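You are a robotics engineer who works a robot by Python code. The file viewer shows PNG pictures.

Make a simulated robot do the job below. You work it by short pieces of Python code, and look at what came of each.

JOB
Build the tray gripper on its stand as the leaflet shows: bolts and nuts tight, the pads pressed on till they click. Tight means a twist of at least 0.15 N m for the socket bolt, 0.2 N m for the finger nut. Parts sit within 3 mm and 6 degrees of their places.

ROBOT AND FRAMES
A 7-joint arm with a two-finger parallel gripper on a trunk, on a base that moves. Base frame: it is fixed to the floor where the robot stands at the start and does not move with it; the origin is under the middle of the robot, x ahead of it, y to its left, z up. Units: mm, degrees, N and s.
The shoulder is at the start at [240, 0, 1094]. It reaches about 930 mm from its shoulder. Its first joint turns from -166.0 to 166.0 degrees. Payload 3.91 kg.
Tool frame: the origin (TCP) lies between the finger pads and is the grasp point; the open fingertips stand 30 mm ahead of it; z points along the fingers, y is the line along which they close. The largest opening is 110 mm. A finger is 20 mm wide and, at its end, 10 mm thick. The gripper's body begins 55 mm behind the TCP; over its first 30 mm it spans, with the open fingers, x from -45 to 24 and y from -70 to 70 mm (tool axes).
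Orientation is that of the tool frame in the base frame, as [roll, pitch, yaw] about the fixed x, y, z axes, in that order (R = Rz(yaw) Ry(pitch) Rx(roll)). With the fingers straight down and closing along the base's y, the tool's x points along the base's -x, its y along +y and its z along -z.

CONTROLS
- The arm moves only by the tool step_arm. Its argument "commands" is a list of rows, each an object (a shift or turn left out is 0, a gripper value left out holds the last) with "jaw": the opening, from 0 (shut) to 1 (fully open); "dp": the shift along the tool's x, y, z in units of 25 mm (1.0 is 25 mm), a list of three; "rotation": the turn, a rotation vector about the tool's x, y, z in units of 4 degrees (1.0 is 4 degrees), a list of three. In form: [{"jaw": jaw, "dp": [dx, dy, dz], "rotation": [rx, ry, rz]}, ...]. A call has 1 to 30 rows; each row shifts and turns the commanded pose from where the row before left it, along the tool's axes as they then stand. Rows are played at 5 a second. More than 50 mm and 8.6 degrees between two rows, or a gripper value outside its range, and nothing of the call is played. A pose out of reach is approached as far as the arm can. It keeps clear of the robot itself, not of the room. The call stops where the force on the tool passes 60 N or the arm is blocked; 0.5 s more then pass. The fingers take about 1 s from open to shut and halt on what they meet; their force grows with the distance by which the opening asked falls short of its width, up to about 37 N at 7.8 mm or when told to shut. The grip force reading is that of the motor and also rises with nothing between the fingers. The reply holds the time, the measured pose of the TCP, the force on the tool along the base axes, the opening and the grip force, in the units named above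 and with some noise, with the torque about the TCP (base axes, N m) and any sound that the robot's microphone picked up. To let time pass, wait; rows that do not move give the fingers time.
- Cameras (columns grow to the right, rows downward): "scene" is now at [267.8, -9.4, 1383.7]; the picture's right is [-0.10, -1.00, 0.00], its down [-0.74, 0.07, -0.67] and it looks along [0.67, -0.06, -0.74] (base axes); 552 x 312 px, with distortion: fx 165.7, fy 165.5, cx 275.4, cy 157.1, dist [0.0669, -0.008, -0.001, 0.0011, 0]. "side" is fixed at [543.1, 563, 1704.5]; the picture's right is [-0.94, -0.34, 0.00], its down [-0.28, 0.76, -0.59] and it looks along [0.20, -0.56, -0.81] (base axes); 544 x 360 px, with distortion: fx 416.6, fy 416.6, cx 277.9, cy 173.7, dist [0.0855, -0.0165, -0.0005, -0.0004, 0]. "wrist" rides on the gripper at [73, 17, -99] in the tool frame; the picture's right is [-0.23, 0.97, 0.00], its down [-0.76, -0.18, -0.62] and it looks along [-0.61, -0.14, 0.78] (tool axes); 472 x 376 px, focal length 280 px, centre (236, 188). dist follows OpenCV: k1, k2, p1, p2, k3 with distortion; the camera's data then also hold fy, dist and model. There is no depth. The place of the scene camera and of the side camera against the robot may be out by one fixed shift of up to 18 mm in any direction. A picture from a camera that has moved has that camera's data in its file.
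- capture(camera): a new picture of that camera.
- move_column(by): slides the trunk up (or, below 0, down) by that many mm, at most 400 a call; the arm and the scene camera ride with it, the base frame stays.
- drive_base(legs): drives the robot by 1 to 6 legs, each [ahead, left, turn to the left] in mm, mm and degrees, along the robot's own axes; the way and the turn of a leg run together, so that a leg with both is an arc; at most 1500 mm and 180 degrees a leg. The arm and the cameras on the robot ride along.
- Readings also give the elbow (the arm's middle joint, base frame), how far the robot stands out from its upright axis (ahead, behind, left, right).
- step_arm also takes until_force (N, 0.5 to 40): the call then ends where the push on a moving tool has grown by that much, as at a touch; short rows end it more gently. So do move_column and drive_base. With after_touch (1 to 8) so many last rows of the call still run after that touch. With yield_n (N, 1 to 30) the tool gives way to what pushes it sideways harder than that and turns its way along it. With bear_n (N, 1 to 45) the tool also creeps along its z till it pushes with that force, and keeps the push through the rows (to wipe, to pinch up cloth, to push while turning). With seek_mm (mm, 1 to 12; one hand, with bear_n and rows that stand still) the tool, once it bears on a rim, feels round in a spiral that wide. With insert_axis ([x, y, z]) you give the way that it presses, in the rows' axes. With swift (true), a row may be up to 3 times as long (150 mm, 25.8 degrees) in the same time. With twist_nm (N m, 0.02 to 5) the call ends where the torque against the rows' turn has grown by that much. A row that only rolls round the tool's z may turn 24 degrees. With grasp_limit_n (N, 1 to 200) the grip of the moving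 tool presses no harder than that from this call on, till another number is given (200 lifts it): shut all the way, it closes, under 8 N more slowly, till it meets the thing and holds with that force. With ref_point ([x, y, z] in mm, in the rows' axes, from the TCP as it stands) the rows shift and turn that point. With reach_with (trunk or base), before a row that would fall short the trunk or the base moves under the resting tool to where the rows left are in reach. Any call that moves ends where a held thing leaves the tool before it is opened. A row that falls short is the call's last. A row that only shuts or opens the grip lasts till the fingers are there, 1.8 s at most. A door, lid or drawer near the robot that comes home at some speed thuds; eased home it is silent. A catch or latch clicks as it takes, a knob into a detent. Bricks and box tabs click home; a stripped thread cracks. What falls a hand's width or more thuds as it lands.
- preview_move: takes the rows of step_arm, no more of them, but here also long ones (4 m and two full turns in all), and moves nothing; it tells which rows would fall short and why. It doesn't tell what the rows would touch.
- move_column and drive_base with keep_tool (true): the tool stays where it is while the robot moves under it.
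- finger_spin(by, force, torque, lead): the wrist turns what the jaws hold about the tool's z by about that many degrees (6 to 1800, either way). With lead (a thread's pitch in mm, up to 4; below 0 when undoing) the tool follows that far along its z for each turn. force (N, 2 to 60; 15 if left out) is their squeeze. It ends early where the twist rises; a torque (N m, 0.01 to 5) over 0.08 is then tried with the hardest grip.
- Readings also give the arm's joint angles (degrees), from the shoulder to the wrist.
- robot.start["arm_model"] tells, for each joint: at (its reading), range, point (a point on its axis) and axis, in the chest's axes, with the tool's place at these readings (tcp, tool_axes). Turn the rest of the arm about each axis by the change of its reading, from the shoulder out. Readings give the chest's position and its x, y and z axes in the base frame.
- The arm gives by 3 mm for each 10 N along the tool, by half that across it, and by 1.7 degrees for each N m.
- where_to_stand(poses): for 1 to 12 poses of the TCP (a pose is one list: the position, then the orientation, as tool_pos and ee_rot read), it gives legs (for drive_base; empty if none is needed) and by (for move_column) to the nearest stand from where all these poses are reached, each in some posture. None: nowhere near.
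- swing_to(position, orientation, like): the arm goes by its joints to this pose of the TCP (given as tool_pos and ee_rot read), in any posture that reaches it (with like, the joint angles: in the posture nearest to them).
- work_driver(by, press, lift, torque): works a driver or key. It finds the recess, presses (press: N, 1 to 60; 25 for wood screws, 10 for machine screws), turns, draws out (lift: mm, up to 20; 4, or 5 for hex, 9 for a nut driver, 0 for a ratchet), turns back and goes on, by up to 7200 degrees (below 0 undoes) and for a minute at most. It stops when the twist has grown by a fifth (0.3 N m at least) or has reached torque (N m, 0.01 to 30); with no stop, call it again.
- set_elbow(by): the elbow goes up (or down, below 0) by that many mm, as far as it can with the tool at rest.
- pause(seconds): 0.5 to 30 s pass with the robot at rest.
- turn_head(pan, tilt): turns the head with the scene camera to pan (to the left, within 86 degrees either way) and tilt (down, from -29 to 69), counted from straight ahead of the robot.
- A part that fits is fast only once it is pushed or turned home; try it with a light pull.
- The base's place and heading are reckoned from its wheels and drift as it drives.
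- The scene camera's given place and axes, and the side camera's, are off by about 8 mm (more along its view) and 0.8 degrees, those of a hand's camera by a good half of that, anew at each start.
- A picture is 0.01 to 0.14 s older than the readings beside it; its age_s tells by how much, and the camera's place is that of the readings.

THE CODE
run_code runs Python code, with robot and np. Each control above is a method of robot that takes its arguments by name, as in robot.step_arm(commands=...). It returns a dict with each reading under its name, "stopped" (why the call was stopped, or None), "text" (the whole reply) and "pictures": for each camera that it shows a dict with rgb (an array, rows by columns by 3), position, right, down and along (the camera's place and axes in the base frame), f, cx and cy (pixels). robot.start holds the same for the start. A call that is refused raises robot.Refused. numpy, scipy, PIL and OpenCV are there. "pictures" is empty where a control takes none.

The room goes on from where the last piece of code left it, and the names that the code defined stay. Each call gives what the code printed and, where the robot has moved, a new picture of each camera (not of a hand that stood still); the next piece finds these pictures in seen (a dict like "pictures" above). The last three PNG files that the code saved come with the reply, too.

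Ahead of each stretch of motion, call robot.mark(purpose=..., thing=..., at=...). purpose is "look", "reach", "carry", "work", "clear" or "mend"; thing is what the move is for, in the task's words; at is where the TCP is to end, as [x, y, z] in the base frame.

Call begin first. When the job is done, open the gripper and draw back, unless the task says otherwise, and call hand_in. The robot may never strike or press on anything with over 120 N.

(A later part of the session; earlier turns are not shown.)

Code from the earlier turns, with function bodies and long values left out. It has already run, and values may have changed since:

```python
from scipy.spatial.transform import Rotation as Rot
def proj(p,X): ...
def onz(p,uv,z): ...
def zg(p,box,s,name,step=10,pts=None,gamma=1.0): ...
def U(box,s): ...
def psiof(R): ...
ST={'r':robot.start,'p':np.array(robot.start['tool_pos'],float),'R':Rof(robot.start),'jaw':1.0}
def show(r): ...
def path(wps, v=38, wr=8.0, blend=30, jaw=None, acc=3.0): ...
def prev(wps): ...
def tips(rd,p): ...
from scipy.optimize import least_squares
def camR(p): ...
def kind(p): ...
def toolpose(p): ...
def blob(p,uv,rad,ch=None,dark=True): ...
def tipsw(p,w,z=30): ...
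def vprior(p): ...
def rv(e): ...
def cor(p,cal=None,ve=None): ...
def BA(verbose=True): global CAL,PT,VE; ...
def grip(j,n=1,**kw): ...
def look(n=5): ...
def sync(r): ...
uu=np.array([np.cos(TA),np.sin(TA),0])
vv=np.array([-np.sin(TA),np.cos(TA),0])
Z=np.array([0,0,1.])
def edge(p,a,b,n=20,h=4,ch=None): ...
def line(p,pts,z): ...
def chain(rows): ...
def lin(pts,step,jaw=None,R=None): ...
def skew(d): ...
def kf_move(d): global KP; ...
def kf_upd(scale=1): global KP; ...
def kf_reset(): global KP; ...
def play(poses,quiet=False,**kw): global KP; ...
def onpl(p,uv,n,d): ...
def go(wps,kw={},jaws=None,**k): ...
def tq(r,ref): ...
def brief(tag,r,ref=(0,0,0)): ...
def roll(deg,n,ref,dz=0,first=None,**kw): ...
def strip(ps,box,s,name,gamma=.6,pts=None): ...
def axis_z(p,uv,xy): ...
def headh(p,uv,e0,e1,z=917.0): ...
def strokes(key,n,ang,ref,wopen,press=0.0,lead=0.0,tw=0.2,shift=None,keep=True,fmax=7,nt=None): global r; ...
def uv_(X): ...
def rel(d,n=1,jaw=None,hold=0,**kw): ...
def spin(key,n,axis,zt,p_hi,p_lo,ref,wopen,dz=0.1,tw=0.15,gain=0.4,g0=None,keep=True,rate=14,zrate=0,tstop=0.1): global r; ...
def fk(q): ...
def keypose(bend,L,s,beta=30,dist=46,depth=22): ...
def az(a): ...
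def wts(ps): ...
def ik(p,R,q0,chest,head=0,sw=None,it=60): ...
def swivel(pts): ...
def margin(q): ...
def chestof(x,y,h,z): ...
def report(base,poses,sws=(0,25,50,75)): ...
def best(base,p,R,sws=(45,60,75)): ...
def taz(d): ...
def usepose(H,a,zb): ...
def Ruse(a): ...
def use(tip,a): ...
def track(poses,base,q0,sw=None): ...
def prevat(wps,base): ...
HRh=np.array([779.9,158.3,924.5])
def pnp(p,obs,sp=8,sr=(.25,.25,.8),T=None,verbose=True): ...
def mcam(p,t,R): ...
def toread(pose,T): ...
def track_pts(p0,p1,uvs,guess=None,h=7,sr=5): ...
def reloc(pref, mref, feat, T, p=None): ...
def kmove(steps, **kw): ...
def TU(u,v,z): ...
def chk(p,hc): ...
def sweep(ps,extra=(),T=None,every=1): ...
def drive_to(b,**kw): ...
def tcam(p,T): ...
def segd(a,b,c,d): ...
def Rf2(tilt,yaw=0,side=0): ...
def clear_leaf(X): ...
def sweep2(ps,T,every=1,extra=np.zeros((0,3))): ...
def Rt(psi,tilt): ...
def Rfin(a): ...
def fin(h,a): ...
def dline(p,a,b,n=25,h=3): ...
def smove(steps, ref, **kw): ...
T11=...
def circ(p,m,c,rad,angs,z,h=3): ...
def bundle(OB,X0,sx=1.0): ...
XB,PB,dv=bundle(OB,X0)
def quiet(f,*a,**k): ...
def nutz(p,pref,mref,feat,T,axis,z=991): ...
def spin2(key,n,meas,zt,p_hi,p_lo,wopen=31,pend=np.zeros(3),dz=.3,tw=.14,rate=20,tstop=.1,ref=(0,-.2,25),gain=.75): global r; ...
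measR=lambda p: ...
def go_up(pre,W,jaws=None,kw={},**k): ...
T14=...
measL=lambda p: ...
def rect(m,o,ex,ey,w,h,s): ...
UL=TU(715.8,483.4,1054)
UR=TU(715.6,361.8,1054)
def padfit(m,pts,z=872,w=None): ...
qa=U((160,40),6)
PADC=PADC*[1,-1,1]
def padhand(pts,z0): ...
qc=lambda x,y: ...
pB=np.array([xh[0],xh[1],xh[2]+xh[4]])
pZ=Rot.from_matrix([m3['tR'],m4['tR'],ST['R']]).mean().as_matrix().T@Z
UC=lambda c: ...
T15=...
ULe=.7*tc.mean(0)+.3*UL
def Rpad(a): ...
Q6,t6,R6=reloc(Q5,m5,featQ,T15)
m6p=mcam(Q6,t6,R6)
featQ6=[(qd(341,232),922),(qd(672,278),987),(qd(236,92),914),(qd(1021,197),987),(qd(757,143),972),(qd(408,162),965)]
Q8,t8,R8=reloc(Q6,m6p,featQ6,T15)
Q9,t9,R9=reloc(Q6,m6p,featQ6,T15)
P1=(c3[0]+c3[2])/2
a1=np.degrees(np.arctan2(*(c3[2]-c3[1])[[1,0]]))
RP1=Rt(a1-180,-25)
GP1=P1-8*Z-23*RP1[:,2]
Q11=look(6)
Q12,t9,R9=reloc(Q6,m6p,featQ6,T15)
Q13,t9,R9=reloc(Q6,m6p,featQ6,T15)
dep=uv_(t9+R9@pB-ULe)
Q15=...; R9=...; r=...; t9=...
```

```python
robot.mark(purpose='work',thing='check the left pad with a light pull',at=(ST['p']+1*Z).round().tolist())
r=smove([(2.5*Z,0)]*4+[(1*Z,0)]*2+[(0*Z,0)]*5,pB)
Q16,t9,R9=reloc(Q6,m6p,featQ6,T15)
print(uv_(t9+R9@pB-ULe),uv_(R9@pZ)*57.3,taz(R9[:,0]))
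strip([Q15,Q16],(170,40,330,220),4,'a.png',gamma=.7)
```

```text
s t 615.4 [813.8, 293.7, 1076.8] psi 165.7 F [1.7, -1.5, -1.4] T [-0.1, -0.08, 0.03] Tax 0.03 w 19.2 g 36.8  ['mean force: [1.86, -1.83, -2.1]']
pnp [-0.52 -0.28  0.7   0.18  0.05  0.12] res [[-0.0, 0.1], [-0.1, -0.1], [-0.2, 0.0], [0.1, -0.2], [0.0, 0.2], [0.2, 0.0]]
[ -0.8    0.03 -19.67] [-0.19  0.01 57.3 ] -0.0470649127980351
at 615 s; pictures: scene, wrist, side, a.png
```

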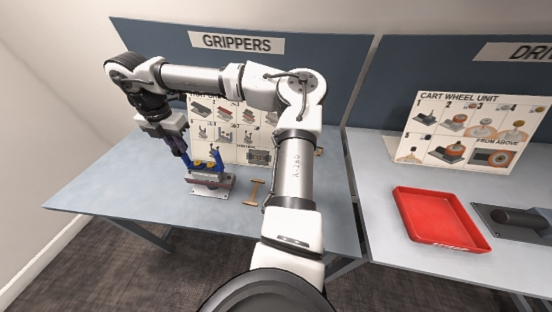

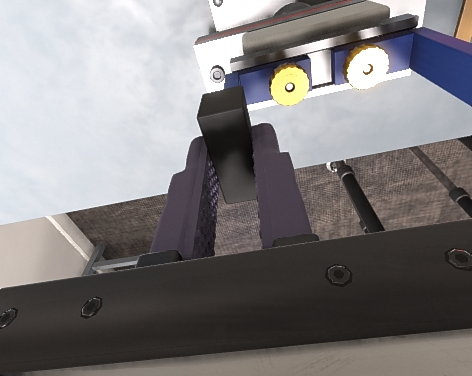

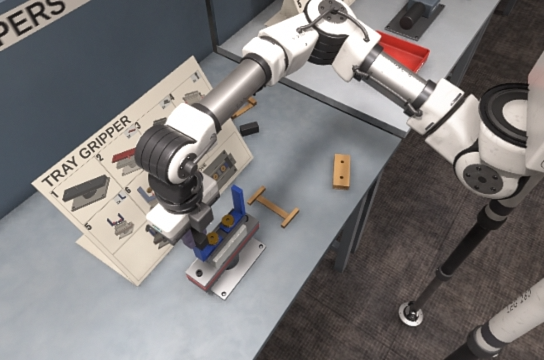

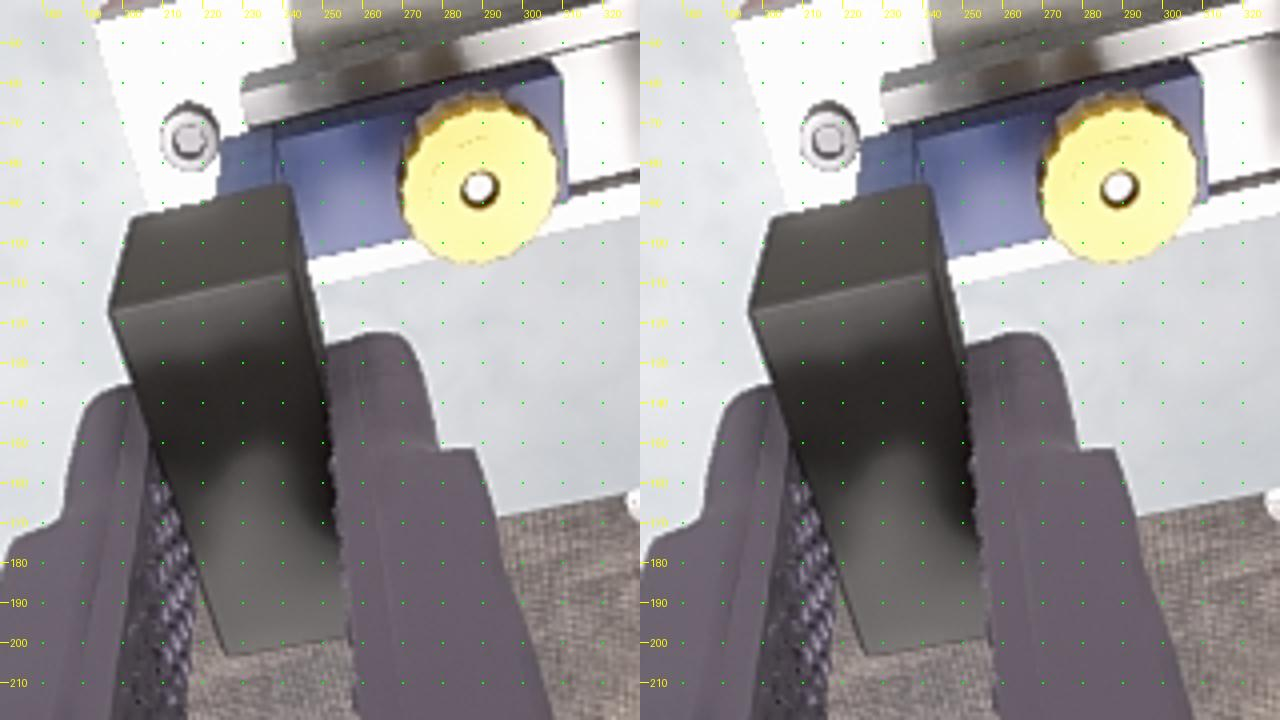

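```python
r=smove([(.7*Z,0)]*2+[(0*Z,0)]*6,pB)
Q17,t9,R9=reloc(Q6,m6p,featQ6,T15)
print(uv_(t9+R9@pB-ULe),uv_(R9@pZ)*57.3,taz(R9[:,0]))
```

```text
s t 617.1 [813.8, 293.7, 1076.8] psi 165.7 F [0.6, -2.5, -6.1] T [-0.05, -0.04, 0.03] Tax 0.03 w 19.2 g 36.8  ['mean force: [1.76, -2.23, -6.08]']
pnp [-0.48 -0.35  0.67  0.2   0.01  0.04] res [[-0.1, 0.1], [-0.2, -0.2], [-0.3, 0.0], [-0.0, -0.1], [0.2, 0.2], [0.4, 0.0]]
[ -0.76  -0.03 -19.67] [-0.15 -0.   57.3 ] -0.12424135140425495
at 617 s; pictures: scene, wrist, side
```

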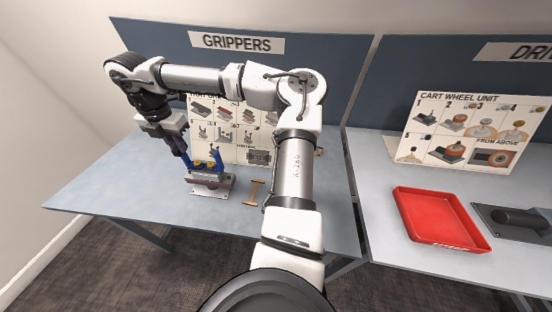

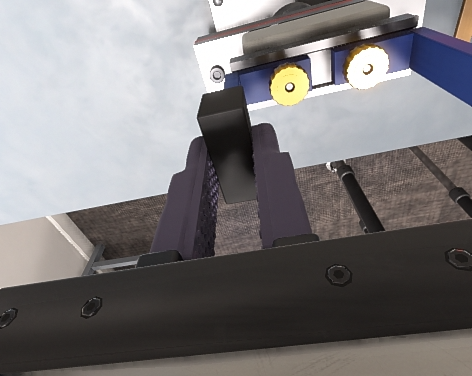

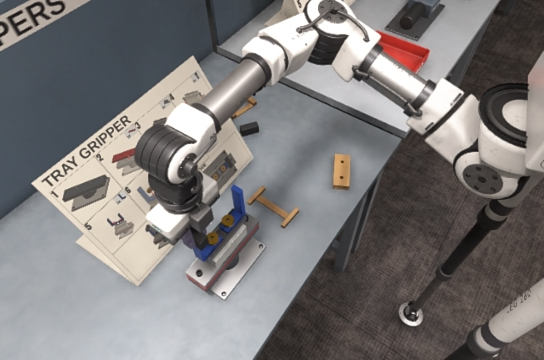

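```python
robot.mark(purpose='clear',thing='left pad',at=(ST['p']+35*Z).round().tolist())
r=smove([(np.array([.13,-.16,-1.35]),0)]*2,pB)
Q18=look(6)
r=grip(36/110);kf_reset();Q19=look(6)
strip([Q18,Q19],(170,70,290,220),6,'a.png',gamma=.6)
```

```text
s t 617.7 [813.8, 293.7, 1076.8] psi 165.7 F [0.8, -2.7, 0.9] T [-0.12, 0.03, -0.01] Tax -0.01 w 19.2 g 37.2  []
t 618.5 pos [813.8, 293.9, 1076.8] rot [-179.7, -0.1, -14.3] psi 165.7 F [-1.2, 0.5, -0.3] T [0.0, -0.01, 0.01] w 36.1 g 0.0 stopped None
  j [20.7, 107.8, -88.0, 97.0, -72.1, 89.4, 91.8] elbow [701.4, -55.0, 1273.8] chest [268.0, 31.4, 1162.7]
  > mean force: [0.0, -0.76, -0.17]
  > joints allow a turn about the tool's z of: [80.0, -260.0]
at 619 s; pictures: scene, wrist, side, a.png
```

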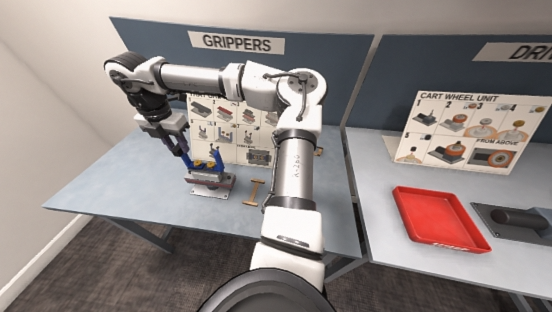

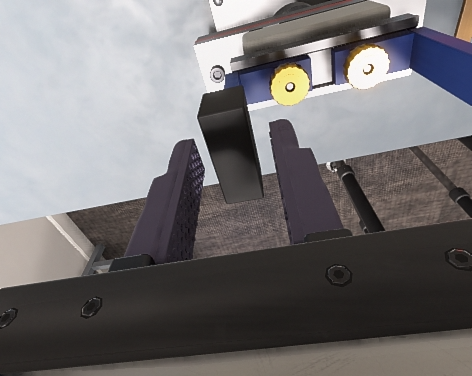

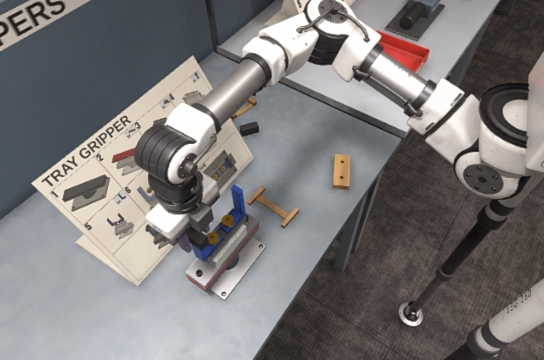

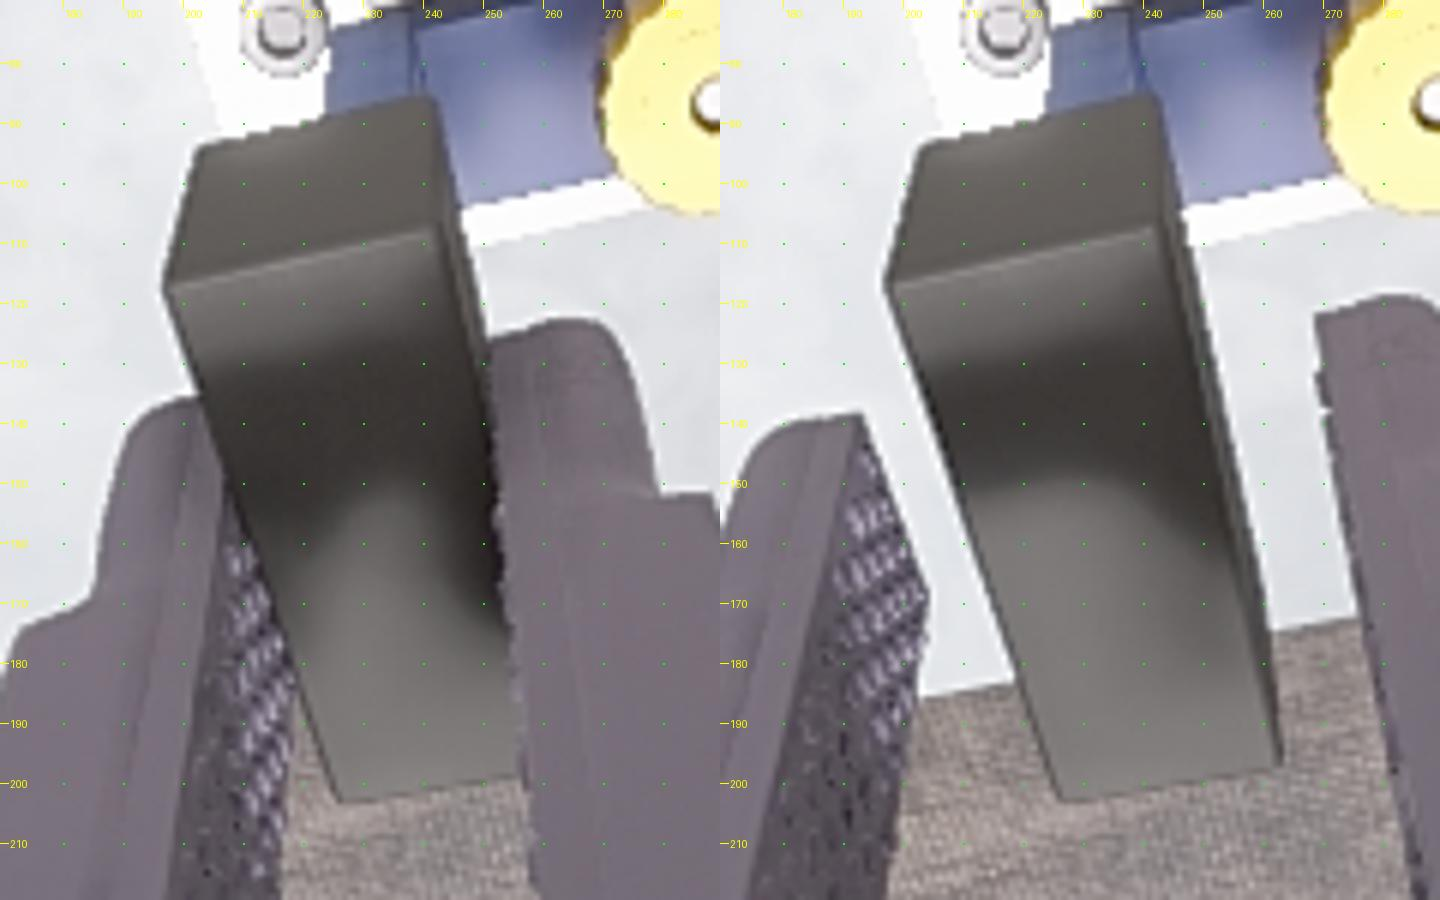

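```python
robot.mark(purpose='reach',thing='right pad',at=GP1.round().tolist())
W=[(ST['p']+38*Z,ST['R']),toread((TU(728,300,1116),Rt(-175,-10)),T14),toread((TU(800,75,1030),RP1),T11),(GP1-56*RP1[:,2],RP1)]
r=go_up([6,18],W,v=28,blend=14,jaws=[(.5,38/110)])
print([l for l in r['text'].split('\n') if 'heard' in l])
V1=look(8);m=cor(V1);PX=PADC@rv([0,0,a1]).T+P1
zg(V1,(160,40,320,200),6,'a.png',step=10,gamma=.7,pts=proj(m,PX[:4]))
```

```text
t 624.0 pos [880.3, -158.3, 932.5] rot [-179.5, -24.9, 40.9] psi -139.1 F [-0.9, 0.1, 0.7] T [-0.01, -0.01, 0.01] w 39.3 g 0.1 stopped None
  j [80.0, 76.6, -84.8, 100.7, -92.9, 74.4, -21.6] elbow [470.4, -306.3, 1080.0] chest [268.5, 31.3, 1160.4]
  > joints allow a turn about the tool's z of: [190.0, -150.0]
  pose [ 880.98 -157.56  933.03] err [-0.26  0.49 -1.87] [ 0.29  0.38 -0.02] vs chain [-0.26  0.49 -1.87] [ 0.29  0.38 -0.02]
[]
at 624 s; pictures: scene, wrist, side, a.png
```

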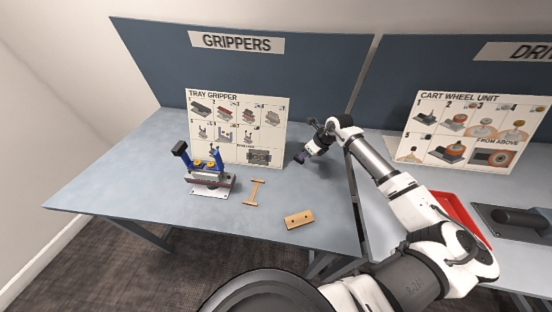

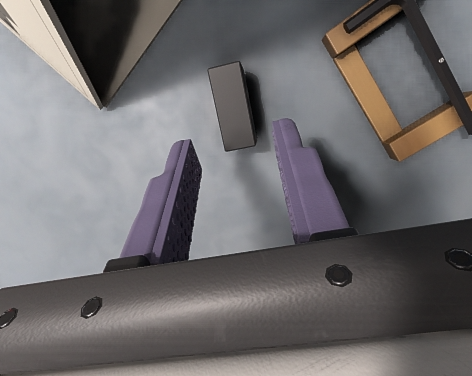

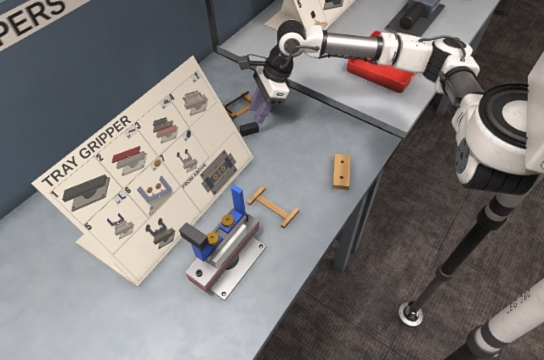

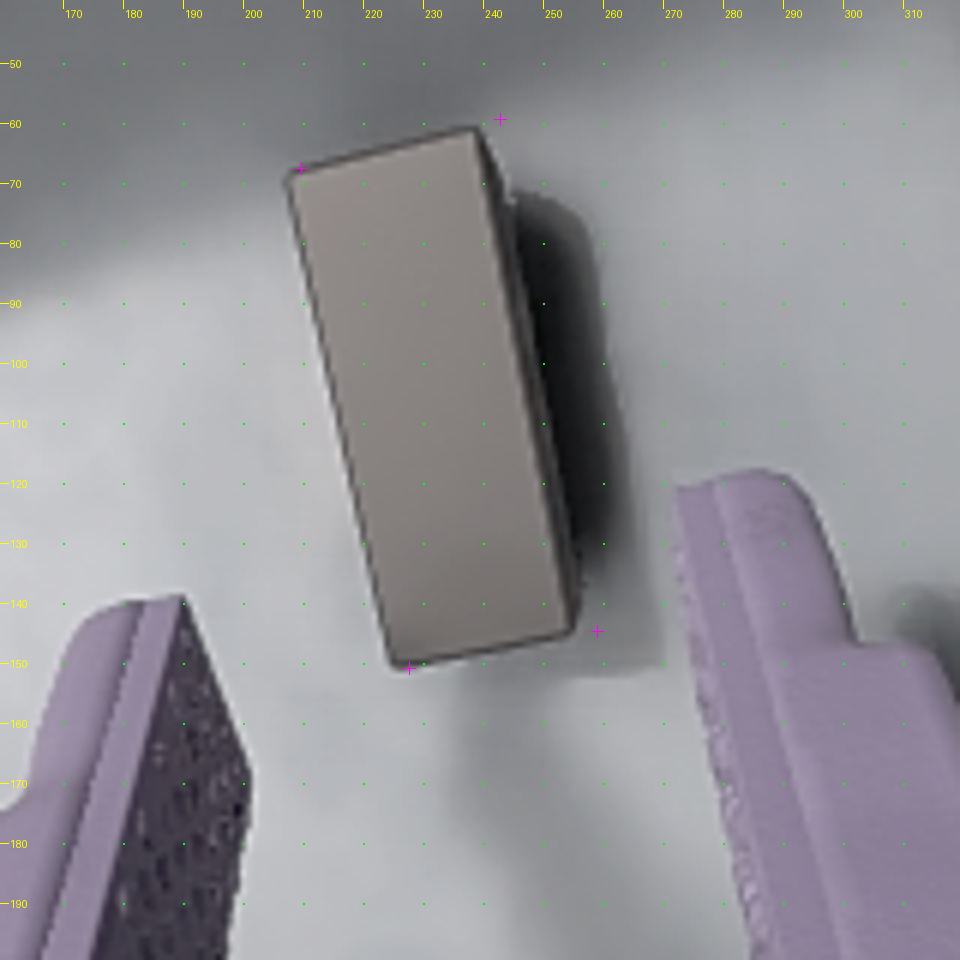

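```python
x=padfit(m,[qa(283,173),qa(478,125),qa(576,633),qa(391,669)],z=871.3)
assert np.linalg.norm(x[:2]-P1[:2])<4 and abs(x[3]-a1)<2
print('still',np.abs(look(8)['rgb'][50:160,200:260].astype(int)-V1['rgb'][50:160,200:260]).max())
P1=np.r_[x[:2],871.3];RP1=Rt(x[3]-180,-25);GP1=P1-8*Z-23*RP1[:,2]
r=go([(GP1-30*RP1[:,2],RP1),(GP1,RP1)],v=12,blend=4,acc=2)
V2=look(8);m2=cor(V2);PX=PADC@rv([0,0,x[3]]).T+P1
e=m2['tR'].T@(GP1-m2['tcp']);print(e)
if np.abs(e).max()<3.5 and np.linalg.norm(r['contact_force'])<3:
    r=grip(0,2);kf_reset()
V3=look(8);m3=cor(V3)
strip([V2,V3],(170,70,290,220),6,'a.png',gamma=.7,pts=[proj(m2,PX[:4]),proj(m3,PX[:4])])
```

```text
pad [ 905.12 -134.39  870.92   41.17   24.  ] [-0.2 -0.   0.2 -0.2  0.2  0.  -0.1  0.3]
still 7
t 625.6 pos [897.6, -140.1, 883.6] rot [-179.6, -24.9, 40.9] psi -139.1 F [0.1, 0.6, 0.0] T [-0.02, -0.06, -0.04] w 39.3 g 0.1 stopped None
  j [77.0, 73.3, -88.8, 97.8, -97.2, 70.2, -21.4] elbow [485.9, -293.3, 1057.7] chest [268.6, 31.3, 1160.4]
  > joints allow a turn about the tool's z of: [200.0, -150.0]
  pose [ 897.57 -140.59  883.59] err [-0.23  0.2  -0.56] [ 0.2   0.36 -0.13] vs chain [-0.23  0.2  -0.56] [ 0.2   0.36 -0.13]
[ 0.28  0.3  -0.49]
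t 626.7 pos [897.4, -140.6, 883.6] rot [180.0, -25.3, 41.1] psi -138.9 F [-0.3, 0.2, 0.1] T [0.01, 0.01, -0.01] w 19.0 g 37.0 stopped None
  j [77.3, 73.2, -88.8, 98.1, -97.5, 69.9, -21.5] elbow [483.5, -294.1, 1058.3] chest [268.6, 31.3, 1160.4]
  > mean force: [0.06, 0.3, 0.11]
  > joints allow a turn about the tool's z of: [200.0, -150.0]
at 627 s; pictures: scene, wrist, side, a.png
```

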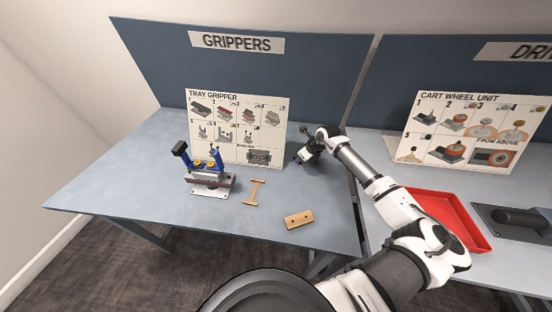

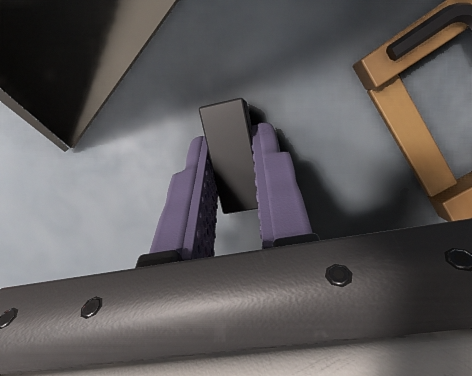

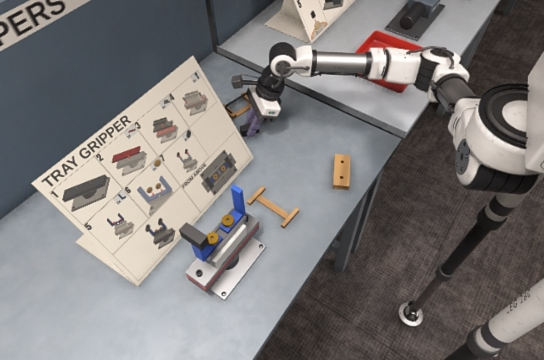

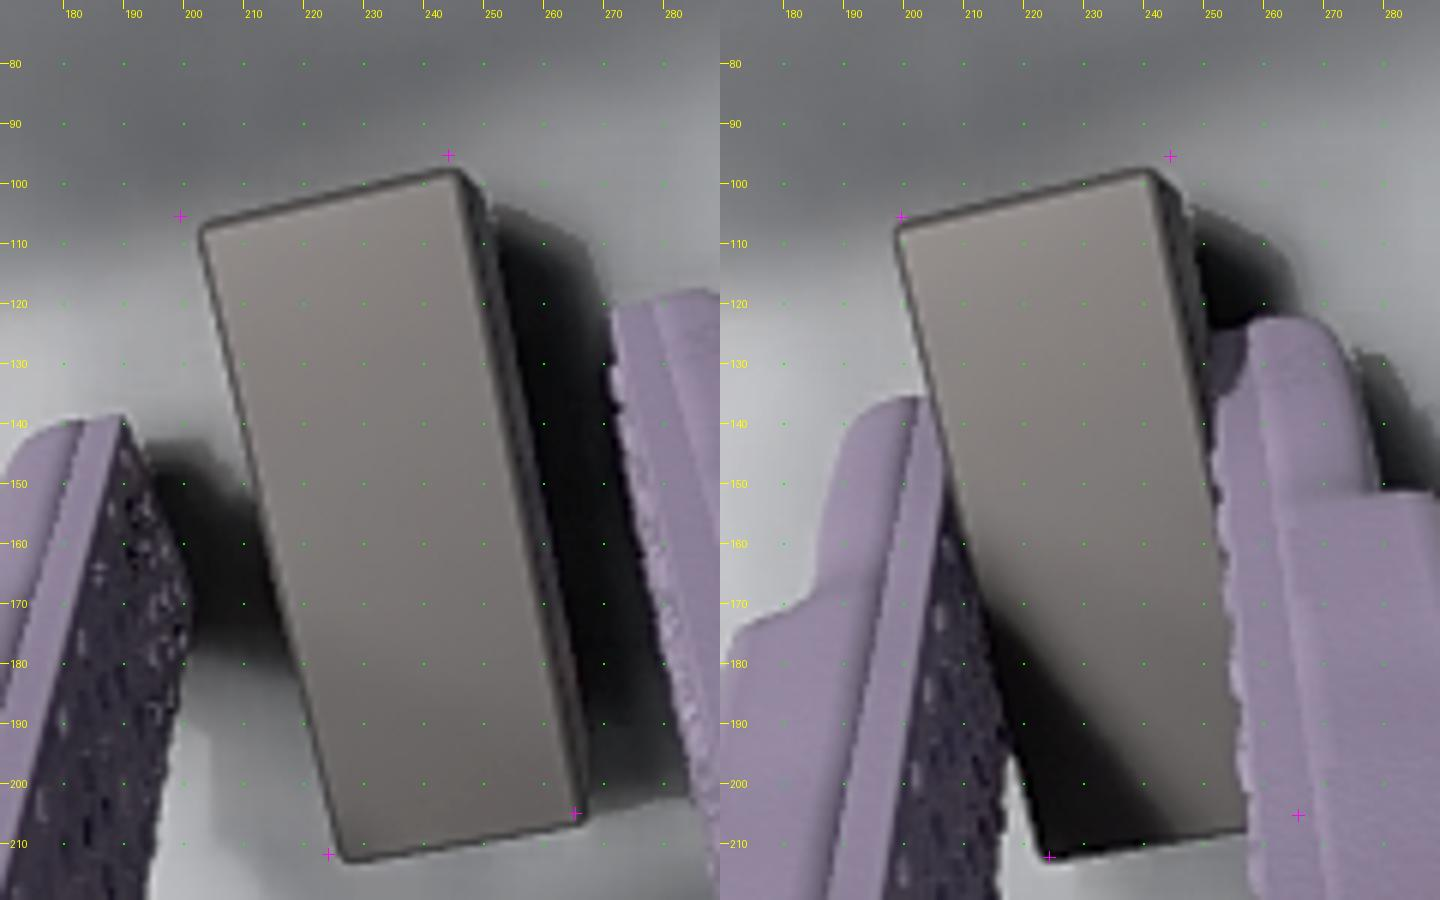

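```python
RGm=Rot.from_matrix([m2['tR'],m3['tR'],ST['R']]).mean().as_matrix();tG=m3['tcp'];mm=mcam(V3,tG,RGm)
uvp=np.array([qc(893,226),qc(1150,166),qc(1040,866)])
def res(x):
    X=(PADC*[49.6/50,19.5/20,1])[[0,1,3]]@rv([0,0,x[3]]).T+x[:3];return np.r_[(proj(mm,X)-uvp).ravel()/.5,(x[2]-871)/.8]
s=least_squares(res,np.r_[P1,41.]);print(s.x,(s.fun*.5).round(1))
pB=RGm.T@(s.x[:3]-24.3*Z-tG);pZ=RGm.T@Z;pX=RGm.T@rv([0,0,s.x[3]])[:,0];print(pB,pZ,pX)
def Rpad(a): f=az(a);return np.stack([f,np.cross(Z,f),Z],1)@np.stack([pX,np.cross(pZ,pX),pZ],1).T
def padat(b,a=0): R=Rpad(a);return np.array(b)-R@pB,R
robot.mark(purpose='carry',thing='right pad onto its finger',at=toread(padat(UR-18*Z),T15)[0].round().tolist())
W=[(ST['p']-56*RP1[:,2],RP1),toread((TU(800,80,1030),Rt(-150,-25)),T11),toread(padat(UR+34*Z-70*vv+8*uu),T15),toread(padat(UR+28*Z-34*vv),T15)]
ps=path(W,v=28,blend=20);sweep2(ps,T11,2);prev(W)
print(proj(mcam(V3,*padat(UR+28*Z-34*vv)),UC(UR)+[XB['SR'],HRh]),proj(mcam(V3,*padat(UR+4*Z)),[XB['SR'],XB['SL'],HRh,UL]))
```

```text
[ 904.15 -133.82  871.77   41.33] [-0.4  0.3  0.4  0.2  0.  -0.5  0.5]
[-6.66 -0.48 36.37] [ 0.42 -0.   -0.91] [ 0.91 -0.01  0.42]
[899.  80. 891.] leaf 28 wall 252 zmin 862
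[885.  66. 932.] leaf 53 wall 265 zmin 903
[851.  71. 974.] leaf 75 wall 298 zmin 945
[ 814.   77. 1015.] leaf 106 wall 334 zmin 986
[ 788.  110. 1043.] leaf 118 wall 358 zmin 1014
[ 769.  158. 1064.] leaf 133 wall 378 zmin 1035
[ 749.  205. 1085.] leaf 162 wall 400 zmin 1056
[ 730.  253. 1106.] leaf 192 wall 424 zmin 1077
[ 712.  302. 1121.] leaf 218 wall 447 zmin 1092
[ 706.  328. 1118.] leaf 221 wall 453 zmin 1089
[ 706.  328. 1118.] leaf 221 wall 453 zmin 1089
every row is in reach
[[178.23 141.85]
 [193.02 138.65]
 [201.18 171.95]
 [186.72 174.8 ]
 [170.42 153.84]
 [232.87 137.39]] [[200.42 149.35]
 [145.69 160.53]
 [263.72 132.05]
 [ 43.6  190.27]]
at 627 s; pictures: scene, wrist, side
```

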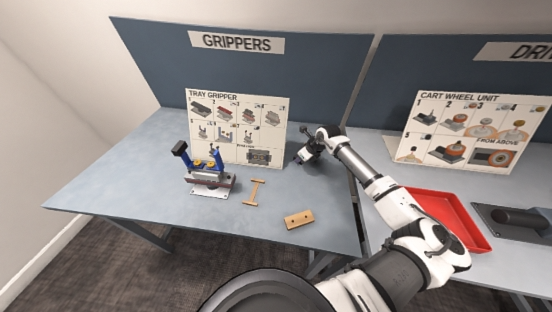

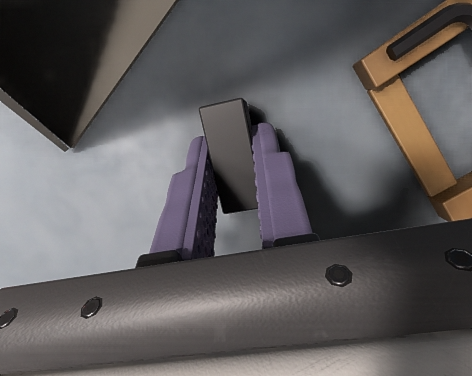

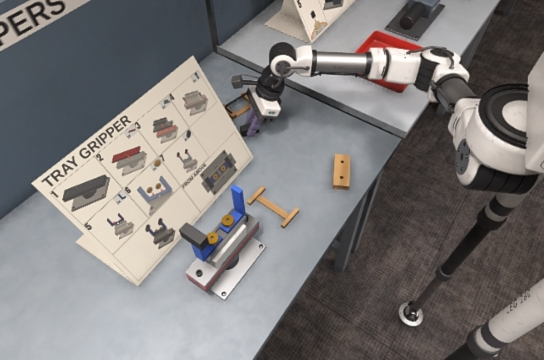

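```python
W=[(ST['p']-56*RP1[:,2],RP1),toread((TU(800,80,1030),Rt(-150,-25)),T11),toread(padat(UR+26*Z-48*vv-5*uu),T15)]
r=go(W,v=28,blend=20)
V4=look(8);m=tcam(V4,T15)
zg(V4,(0,60,300,230),4,'a.png',step=10,gamma=.8,pts=proj(m,UC(UR)+[XB[k] for k in ('SR','SL','RE1','FR1','fBR','tR1','tL1')]))
zg(V4,(110,90,210,190),10,'b.png',step=10,gamma=.8)
```

```text
t 631.1 pos [761.7, 131.8, 1117.8] rot [-179.4, -24.7, -14.3] psi 165.7 F [-0.3, 0.3, -0.5] T [0.0, 0.0, 0.02] w 19.0 g 37.2 stopped None
  j [50.1, 107.5, -71.7, 131.4, -89.3, 94.9, 98.1] elbow [615.9, -203.3, 1280.8] chest [268.6, 31.3, 1160.9]
  > joints allow a turn about the tool's z of: [70.0, -270.0]
  pose [ 761.74  131.41 1117.76] err [ 1.4  -0.39  0.58] [0.15 0.24 0.47] vs chain [ 1.4  -0.39  0.58] [0.15 0.24 0.47]
at 631 s; pictures: scene, wrist, side, a.png, b.png
```

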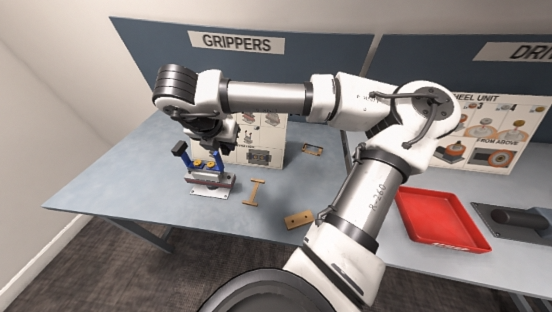

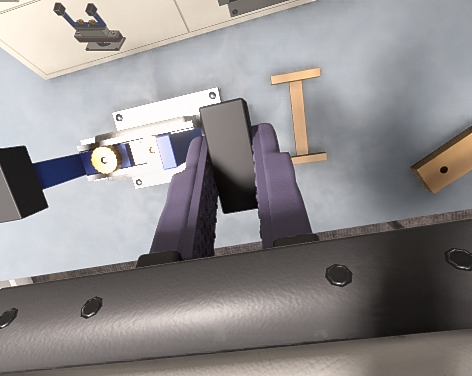

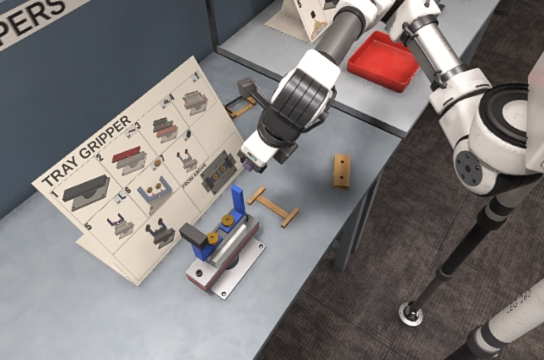

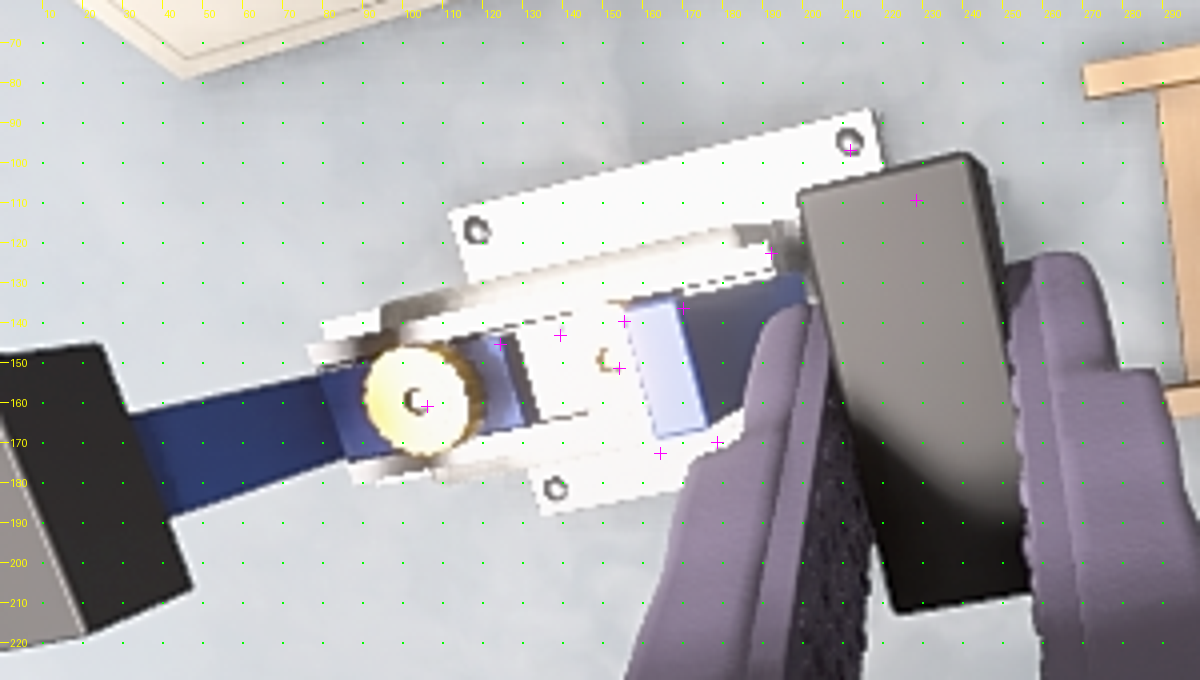

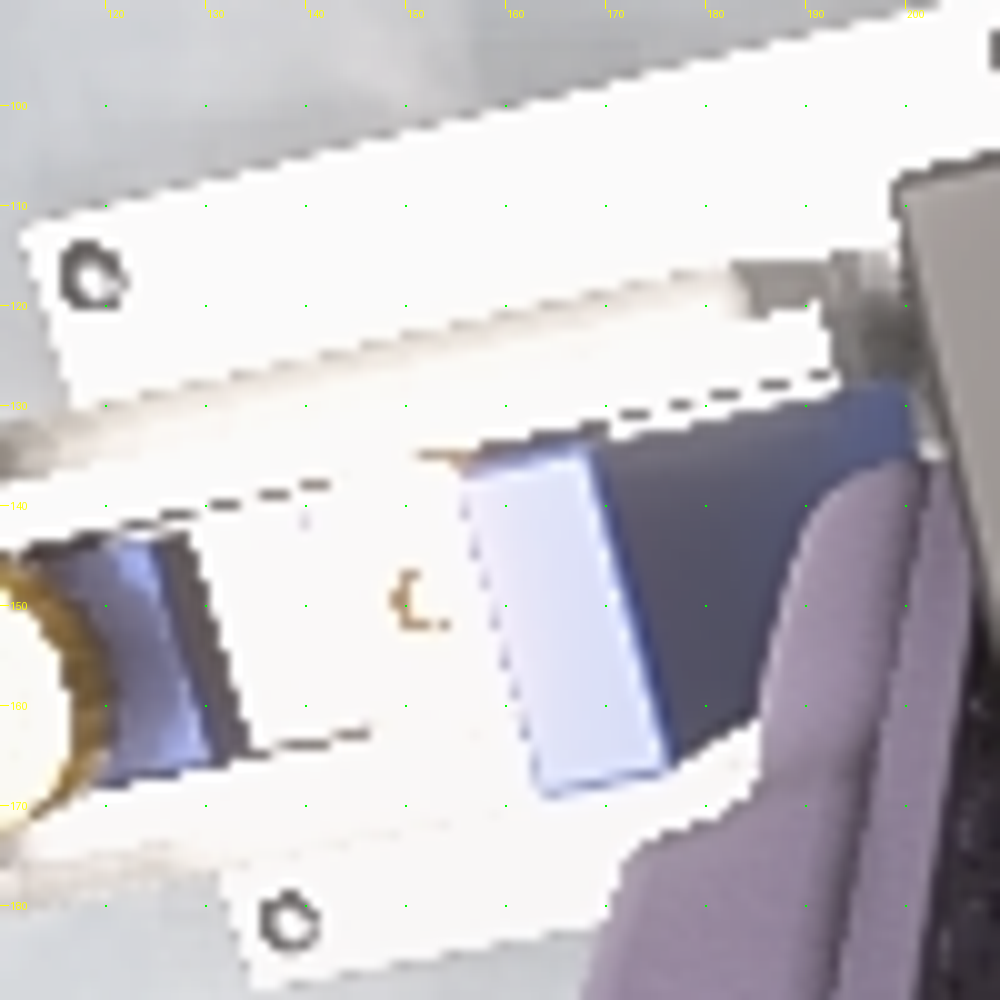

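```python
vb=U((110,90),10);va=U((0,60),4)
tcs=[vb(452,462),vb(597,435),vb(678,770),vb(538,800)]
t,R,T16=pnp(V4,[(XB['fBR'],va(849,142),.5),(XB['SL']+3.5*Z,va(418,401),.6),(XB['SR']+3.5*Z,vb(428,600),.7),(XB['RE1'],vb(820,303),.8),(XB['tL1'],vb(150,543),.9)]+[(X,q,1.2) for X,q in zip(UC(UR),tcs)],sp=3,T=T15)
m4=mcam(V4,t,R)
tc=np.array([onz(m4,q,1054) for q in tcs]);print([uv_(c).round(1) for c in tc],uv_(tc.mean(0)),uv_(UR))
print('yaw',line(m4,edge(V4,vb(598,470),vb(668,750),h=2),1054)[1]+14.4,line(m4,edge(V4,vb(40,224),vb(900,12),h=2),855)[1]+104.4,taz(R@pX))
URe=.8*tc.mean(0)+.2*UR
d=URe+4.5*Z-(t+R@pB);w=np.degrees(Rot.from_matrix(Rpad(0)@R.T).as_rotvec())*.8;print(uv_(d),w)
assert np.linalg.norm(URe-UR)<2
dl=d*[1,1,0];dz=d*[0,0,1]
r=smove([(dl*f+dz*g,w*f) for f,g in ((.15,.04),(.28,.12),(.28,.2),(.2,.25),(.09,.24),(0,.15))],pB)
featV=[(va(476,231),856.5),(va(418,401),988),(va(185,70),849),(va(1090,85),863),((320,70),863),((325,157),863),(va(320,352),966)]
V5,t5,R5=reloc(V4,m4,featV,T16)
print(uv_(t5+R5@pB-URe),uv_(R5@pZ)*57.3,taz(R5@pX))
zg(V5,(20,40,400,230),3,'a.png',step=10,gamma=1,pts=proj(mcam(V5,t5,R5),UC(URe)+[onz(m4,*f) for f in featV]))
```

```text
pnp [-2.61  0.52  0.    0.13  0.02 -0.31] res [[-0.1, 0.1], [-0.1, -0.1], [-0.1, 0.2], [0.3, 0.3], [-0.4, -0.5], [-0.2, 0.4], [-0.1, -0.1], [0.6, -0.0], [0.3, -0.2]]
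[array([ 726.8,  366.6, 1054. ]), array([ 726.5,  356.8, 1054. ]), array([ 704.7,  357.2, 1054. ]), array([ 704.5,  367. , 1054. ])] [ 715.63  361.91 1054.  ] [ 715.6  361.8 1054. ]
yaw 180.14859897289244 0.24626688792481843 0.16312378238219444
[  6.43  48.11 -22.04] [-0.23 -0.21 -0.13]
s t 632.6 [777.2, 176.2, 1094.7] psi 165.4 F [-0.1, -0.3, 0.1] T [0.02, 0.0, -0.01] Tax -0.01 w 19.0 g 37.3  []
pnp [ 2.12 -2.02  1.71  0.14 -0.03  0.03] res [[0.4, 0.0], [0.4, -0.2], [-0.4, 0.5], [0.2, -0.0], [0.1, -0.1], [-0.3, 0.2], [-0.7, -0.2]]
[ 1.63 -2.37  4.94] [-0.19  0.15 57.3 ] -0.33554699369526747
at 633 s; pictures: scene, wrist, side, a.png
```

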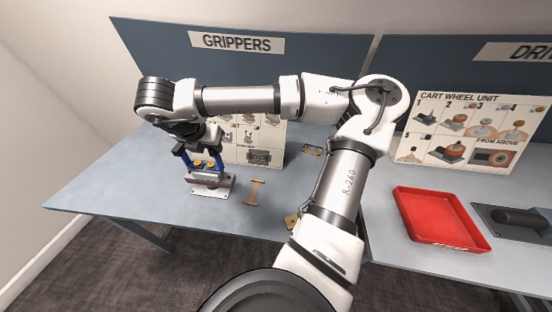

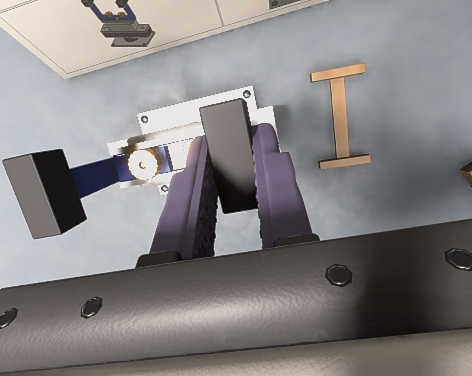

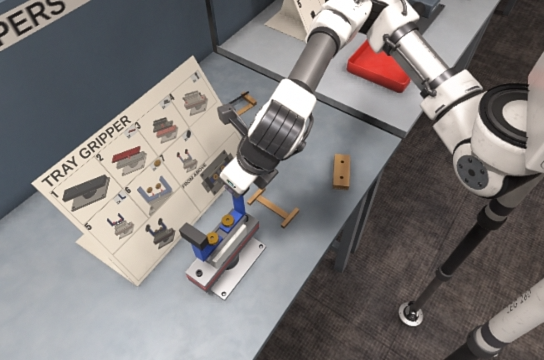

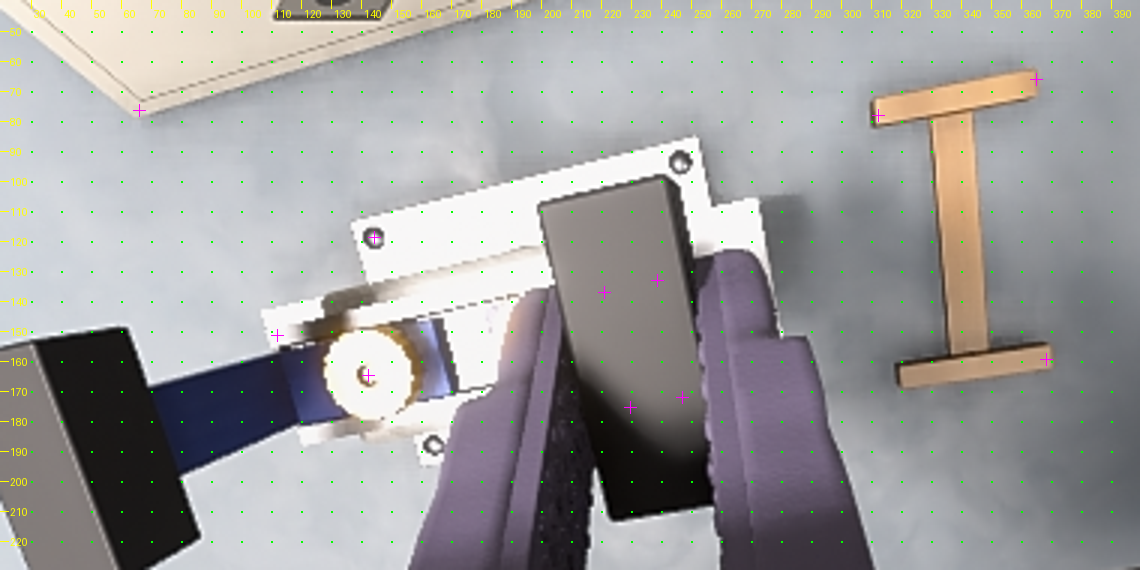

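```python
featV=[(va(476,231),856.5),(va(849,142),856.5),(va(418,401),988),(va(185,70),849),(va(1090,85),863),((325,157),863),(va(99,346),1035.8),(va(191,587),1035.8),(va(500,345),972)]
V5,t5,R5=reloc(V4,m4,featV,T15,V5)
e=t5+R5@pB-URe;print(uv_(e),uv_(R5@pZ)*57.3,taz(R5@pX))
d=-e*[.9,.9,0]-1.5*Z;w=np.degrees(Rot.from_matrix(Rpad(0.1)@R5.T).as_rotvec())*.6
r=smove([(d/2,w/2)]*2,pB)
V6,t6,R6=reloc(V4,m4,featV,T15)
e=t6+R6@pB-URe;print(uv_(e),uv_(R6@pZ)*57.3,taz(R6@pX))
```

```text
pnp [-0.18 -1.08  1.36  0.2   0.03 -0.25] res [[0.3, -0.2], [-0.4, 0.3], [0.5, -0.3], [-0.7, 0.2], [0.4, -0.2], [-0.1, 0.2], [-0.0, 0.4], [-0.6, -0.7], [0.5, 0.3]]
[ 1.58 -1.95  4.48] [-0.17  0.22 57.3 ] -0.30581117052018303
s t 633.2 [778.5, 177.7, 1093.3] psi 165.4 F [-0.1, 0.6, 0.0] T [-0.01, -0.02, -0.01] Tax -0.02 w 19.0 g 37.1  []
pnp [-1.53 -0.61  1.29  0.25 -0.02 -0.22] res [[0.1, -0.2], [-0.5, 0.1], [0.5, -0.2], [-0.8, 0.2], [0.7, -0.3], [-0.1, 0.3], [0.1, 0.3], [-0.5, -0.9], [0.2, 0.5]]
[ 0.68 -0.59  3.12] [-0.15  0.22 57.3 ] -0.3016137104779903
at 633 s; pictures: scene, wrist, side
```

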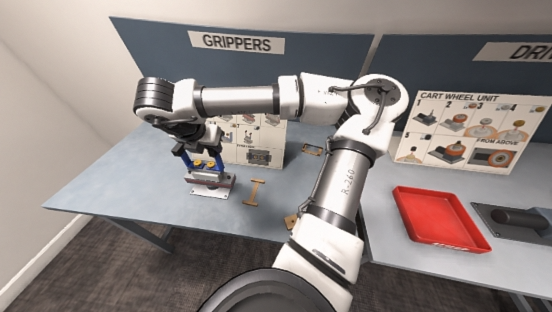

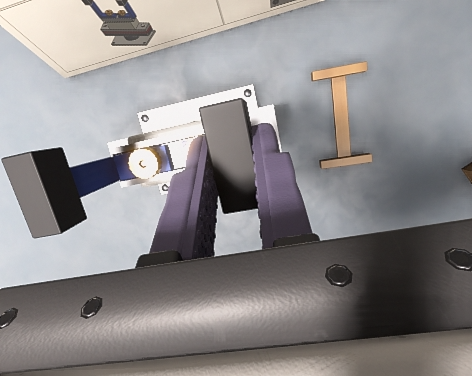

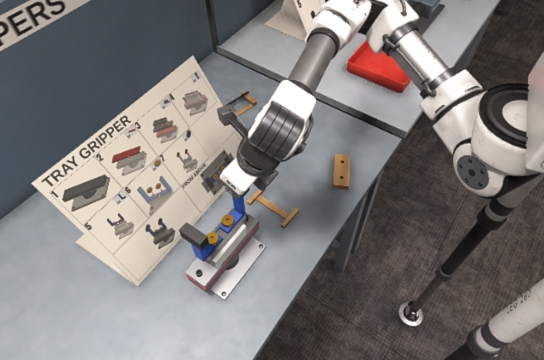

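```python
robot.mark(purpose='work',thing='press the right pad onto its finger',at=(ST['p']-22*Z).round().tolist())
r=smove([(-.8*Z-.25*uu+.25*vv,0)]*2+[(-1*Z,0)]*5+[(-2*Z,0)]*4+[(-1*Z,0)]*2,pB,until_force=4.5)
m6v=mcam(V6,t6,R6);featV6=[(tuple(q),f[1]) for q,f in zip(proj(m6v,[onz(m4,*f) for f in featV]),featV)]
V7,t7,R7=reloc(V6,m6v,featV6,T15)
e=t7+R7@pB-URe;print(uv_(e),uv_(R7@pZ)*57.3,taz(R7@pX))
strip([V6,V7],(170,70,290,220),5,'a.png',gamma=.7)
```

```text
s t 636.0 [779.1, 178.7, 1077.7] psi 165.7 F [-0.5, -0.1, 0.2] T [0.02, -0.01, -0.01] Tax -0.01 w 19.0 g 37.1  []
pnp [-2.1  -0.25  1.33  0.2   0.04 -0.22] res [[-0.1, 0.1], [0.1, 0.1], [0.0, -0.2], [-0.3, 0.0], [0.2, -0.3], [-0.0, 0.3], [0.0, 0.0], [0.1, -0.2], [-0.1, 0.3]]
[ -0.04   0.53 -11.98] [-0.02  0.02 57.3 ] 0.13656909801813302
at 636 s; pictures: scene, wrist, side, a.png
```

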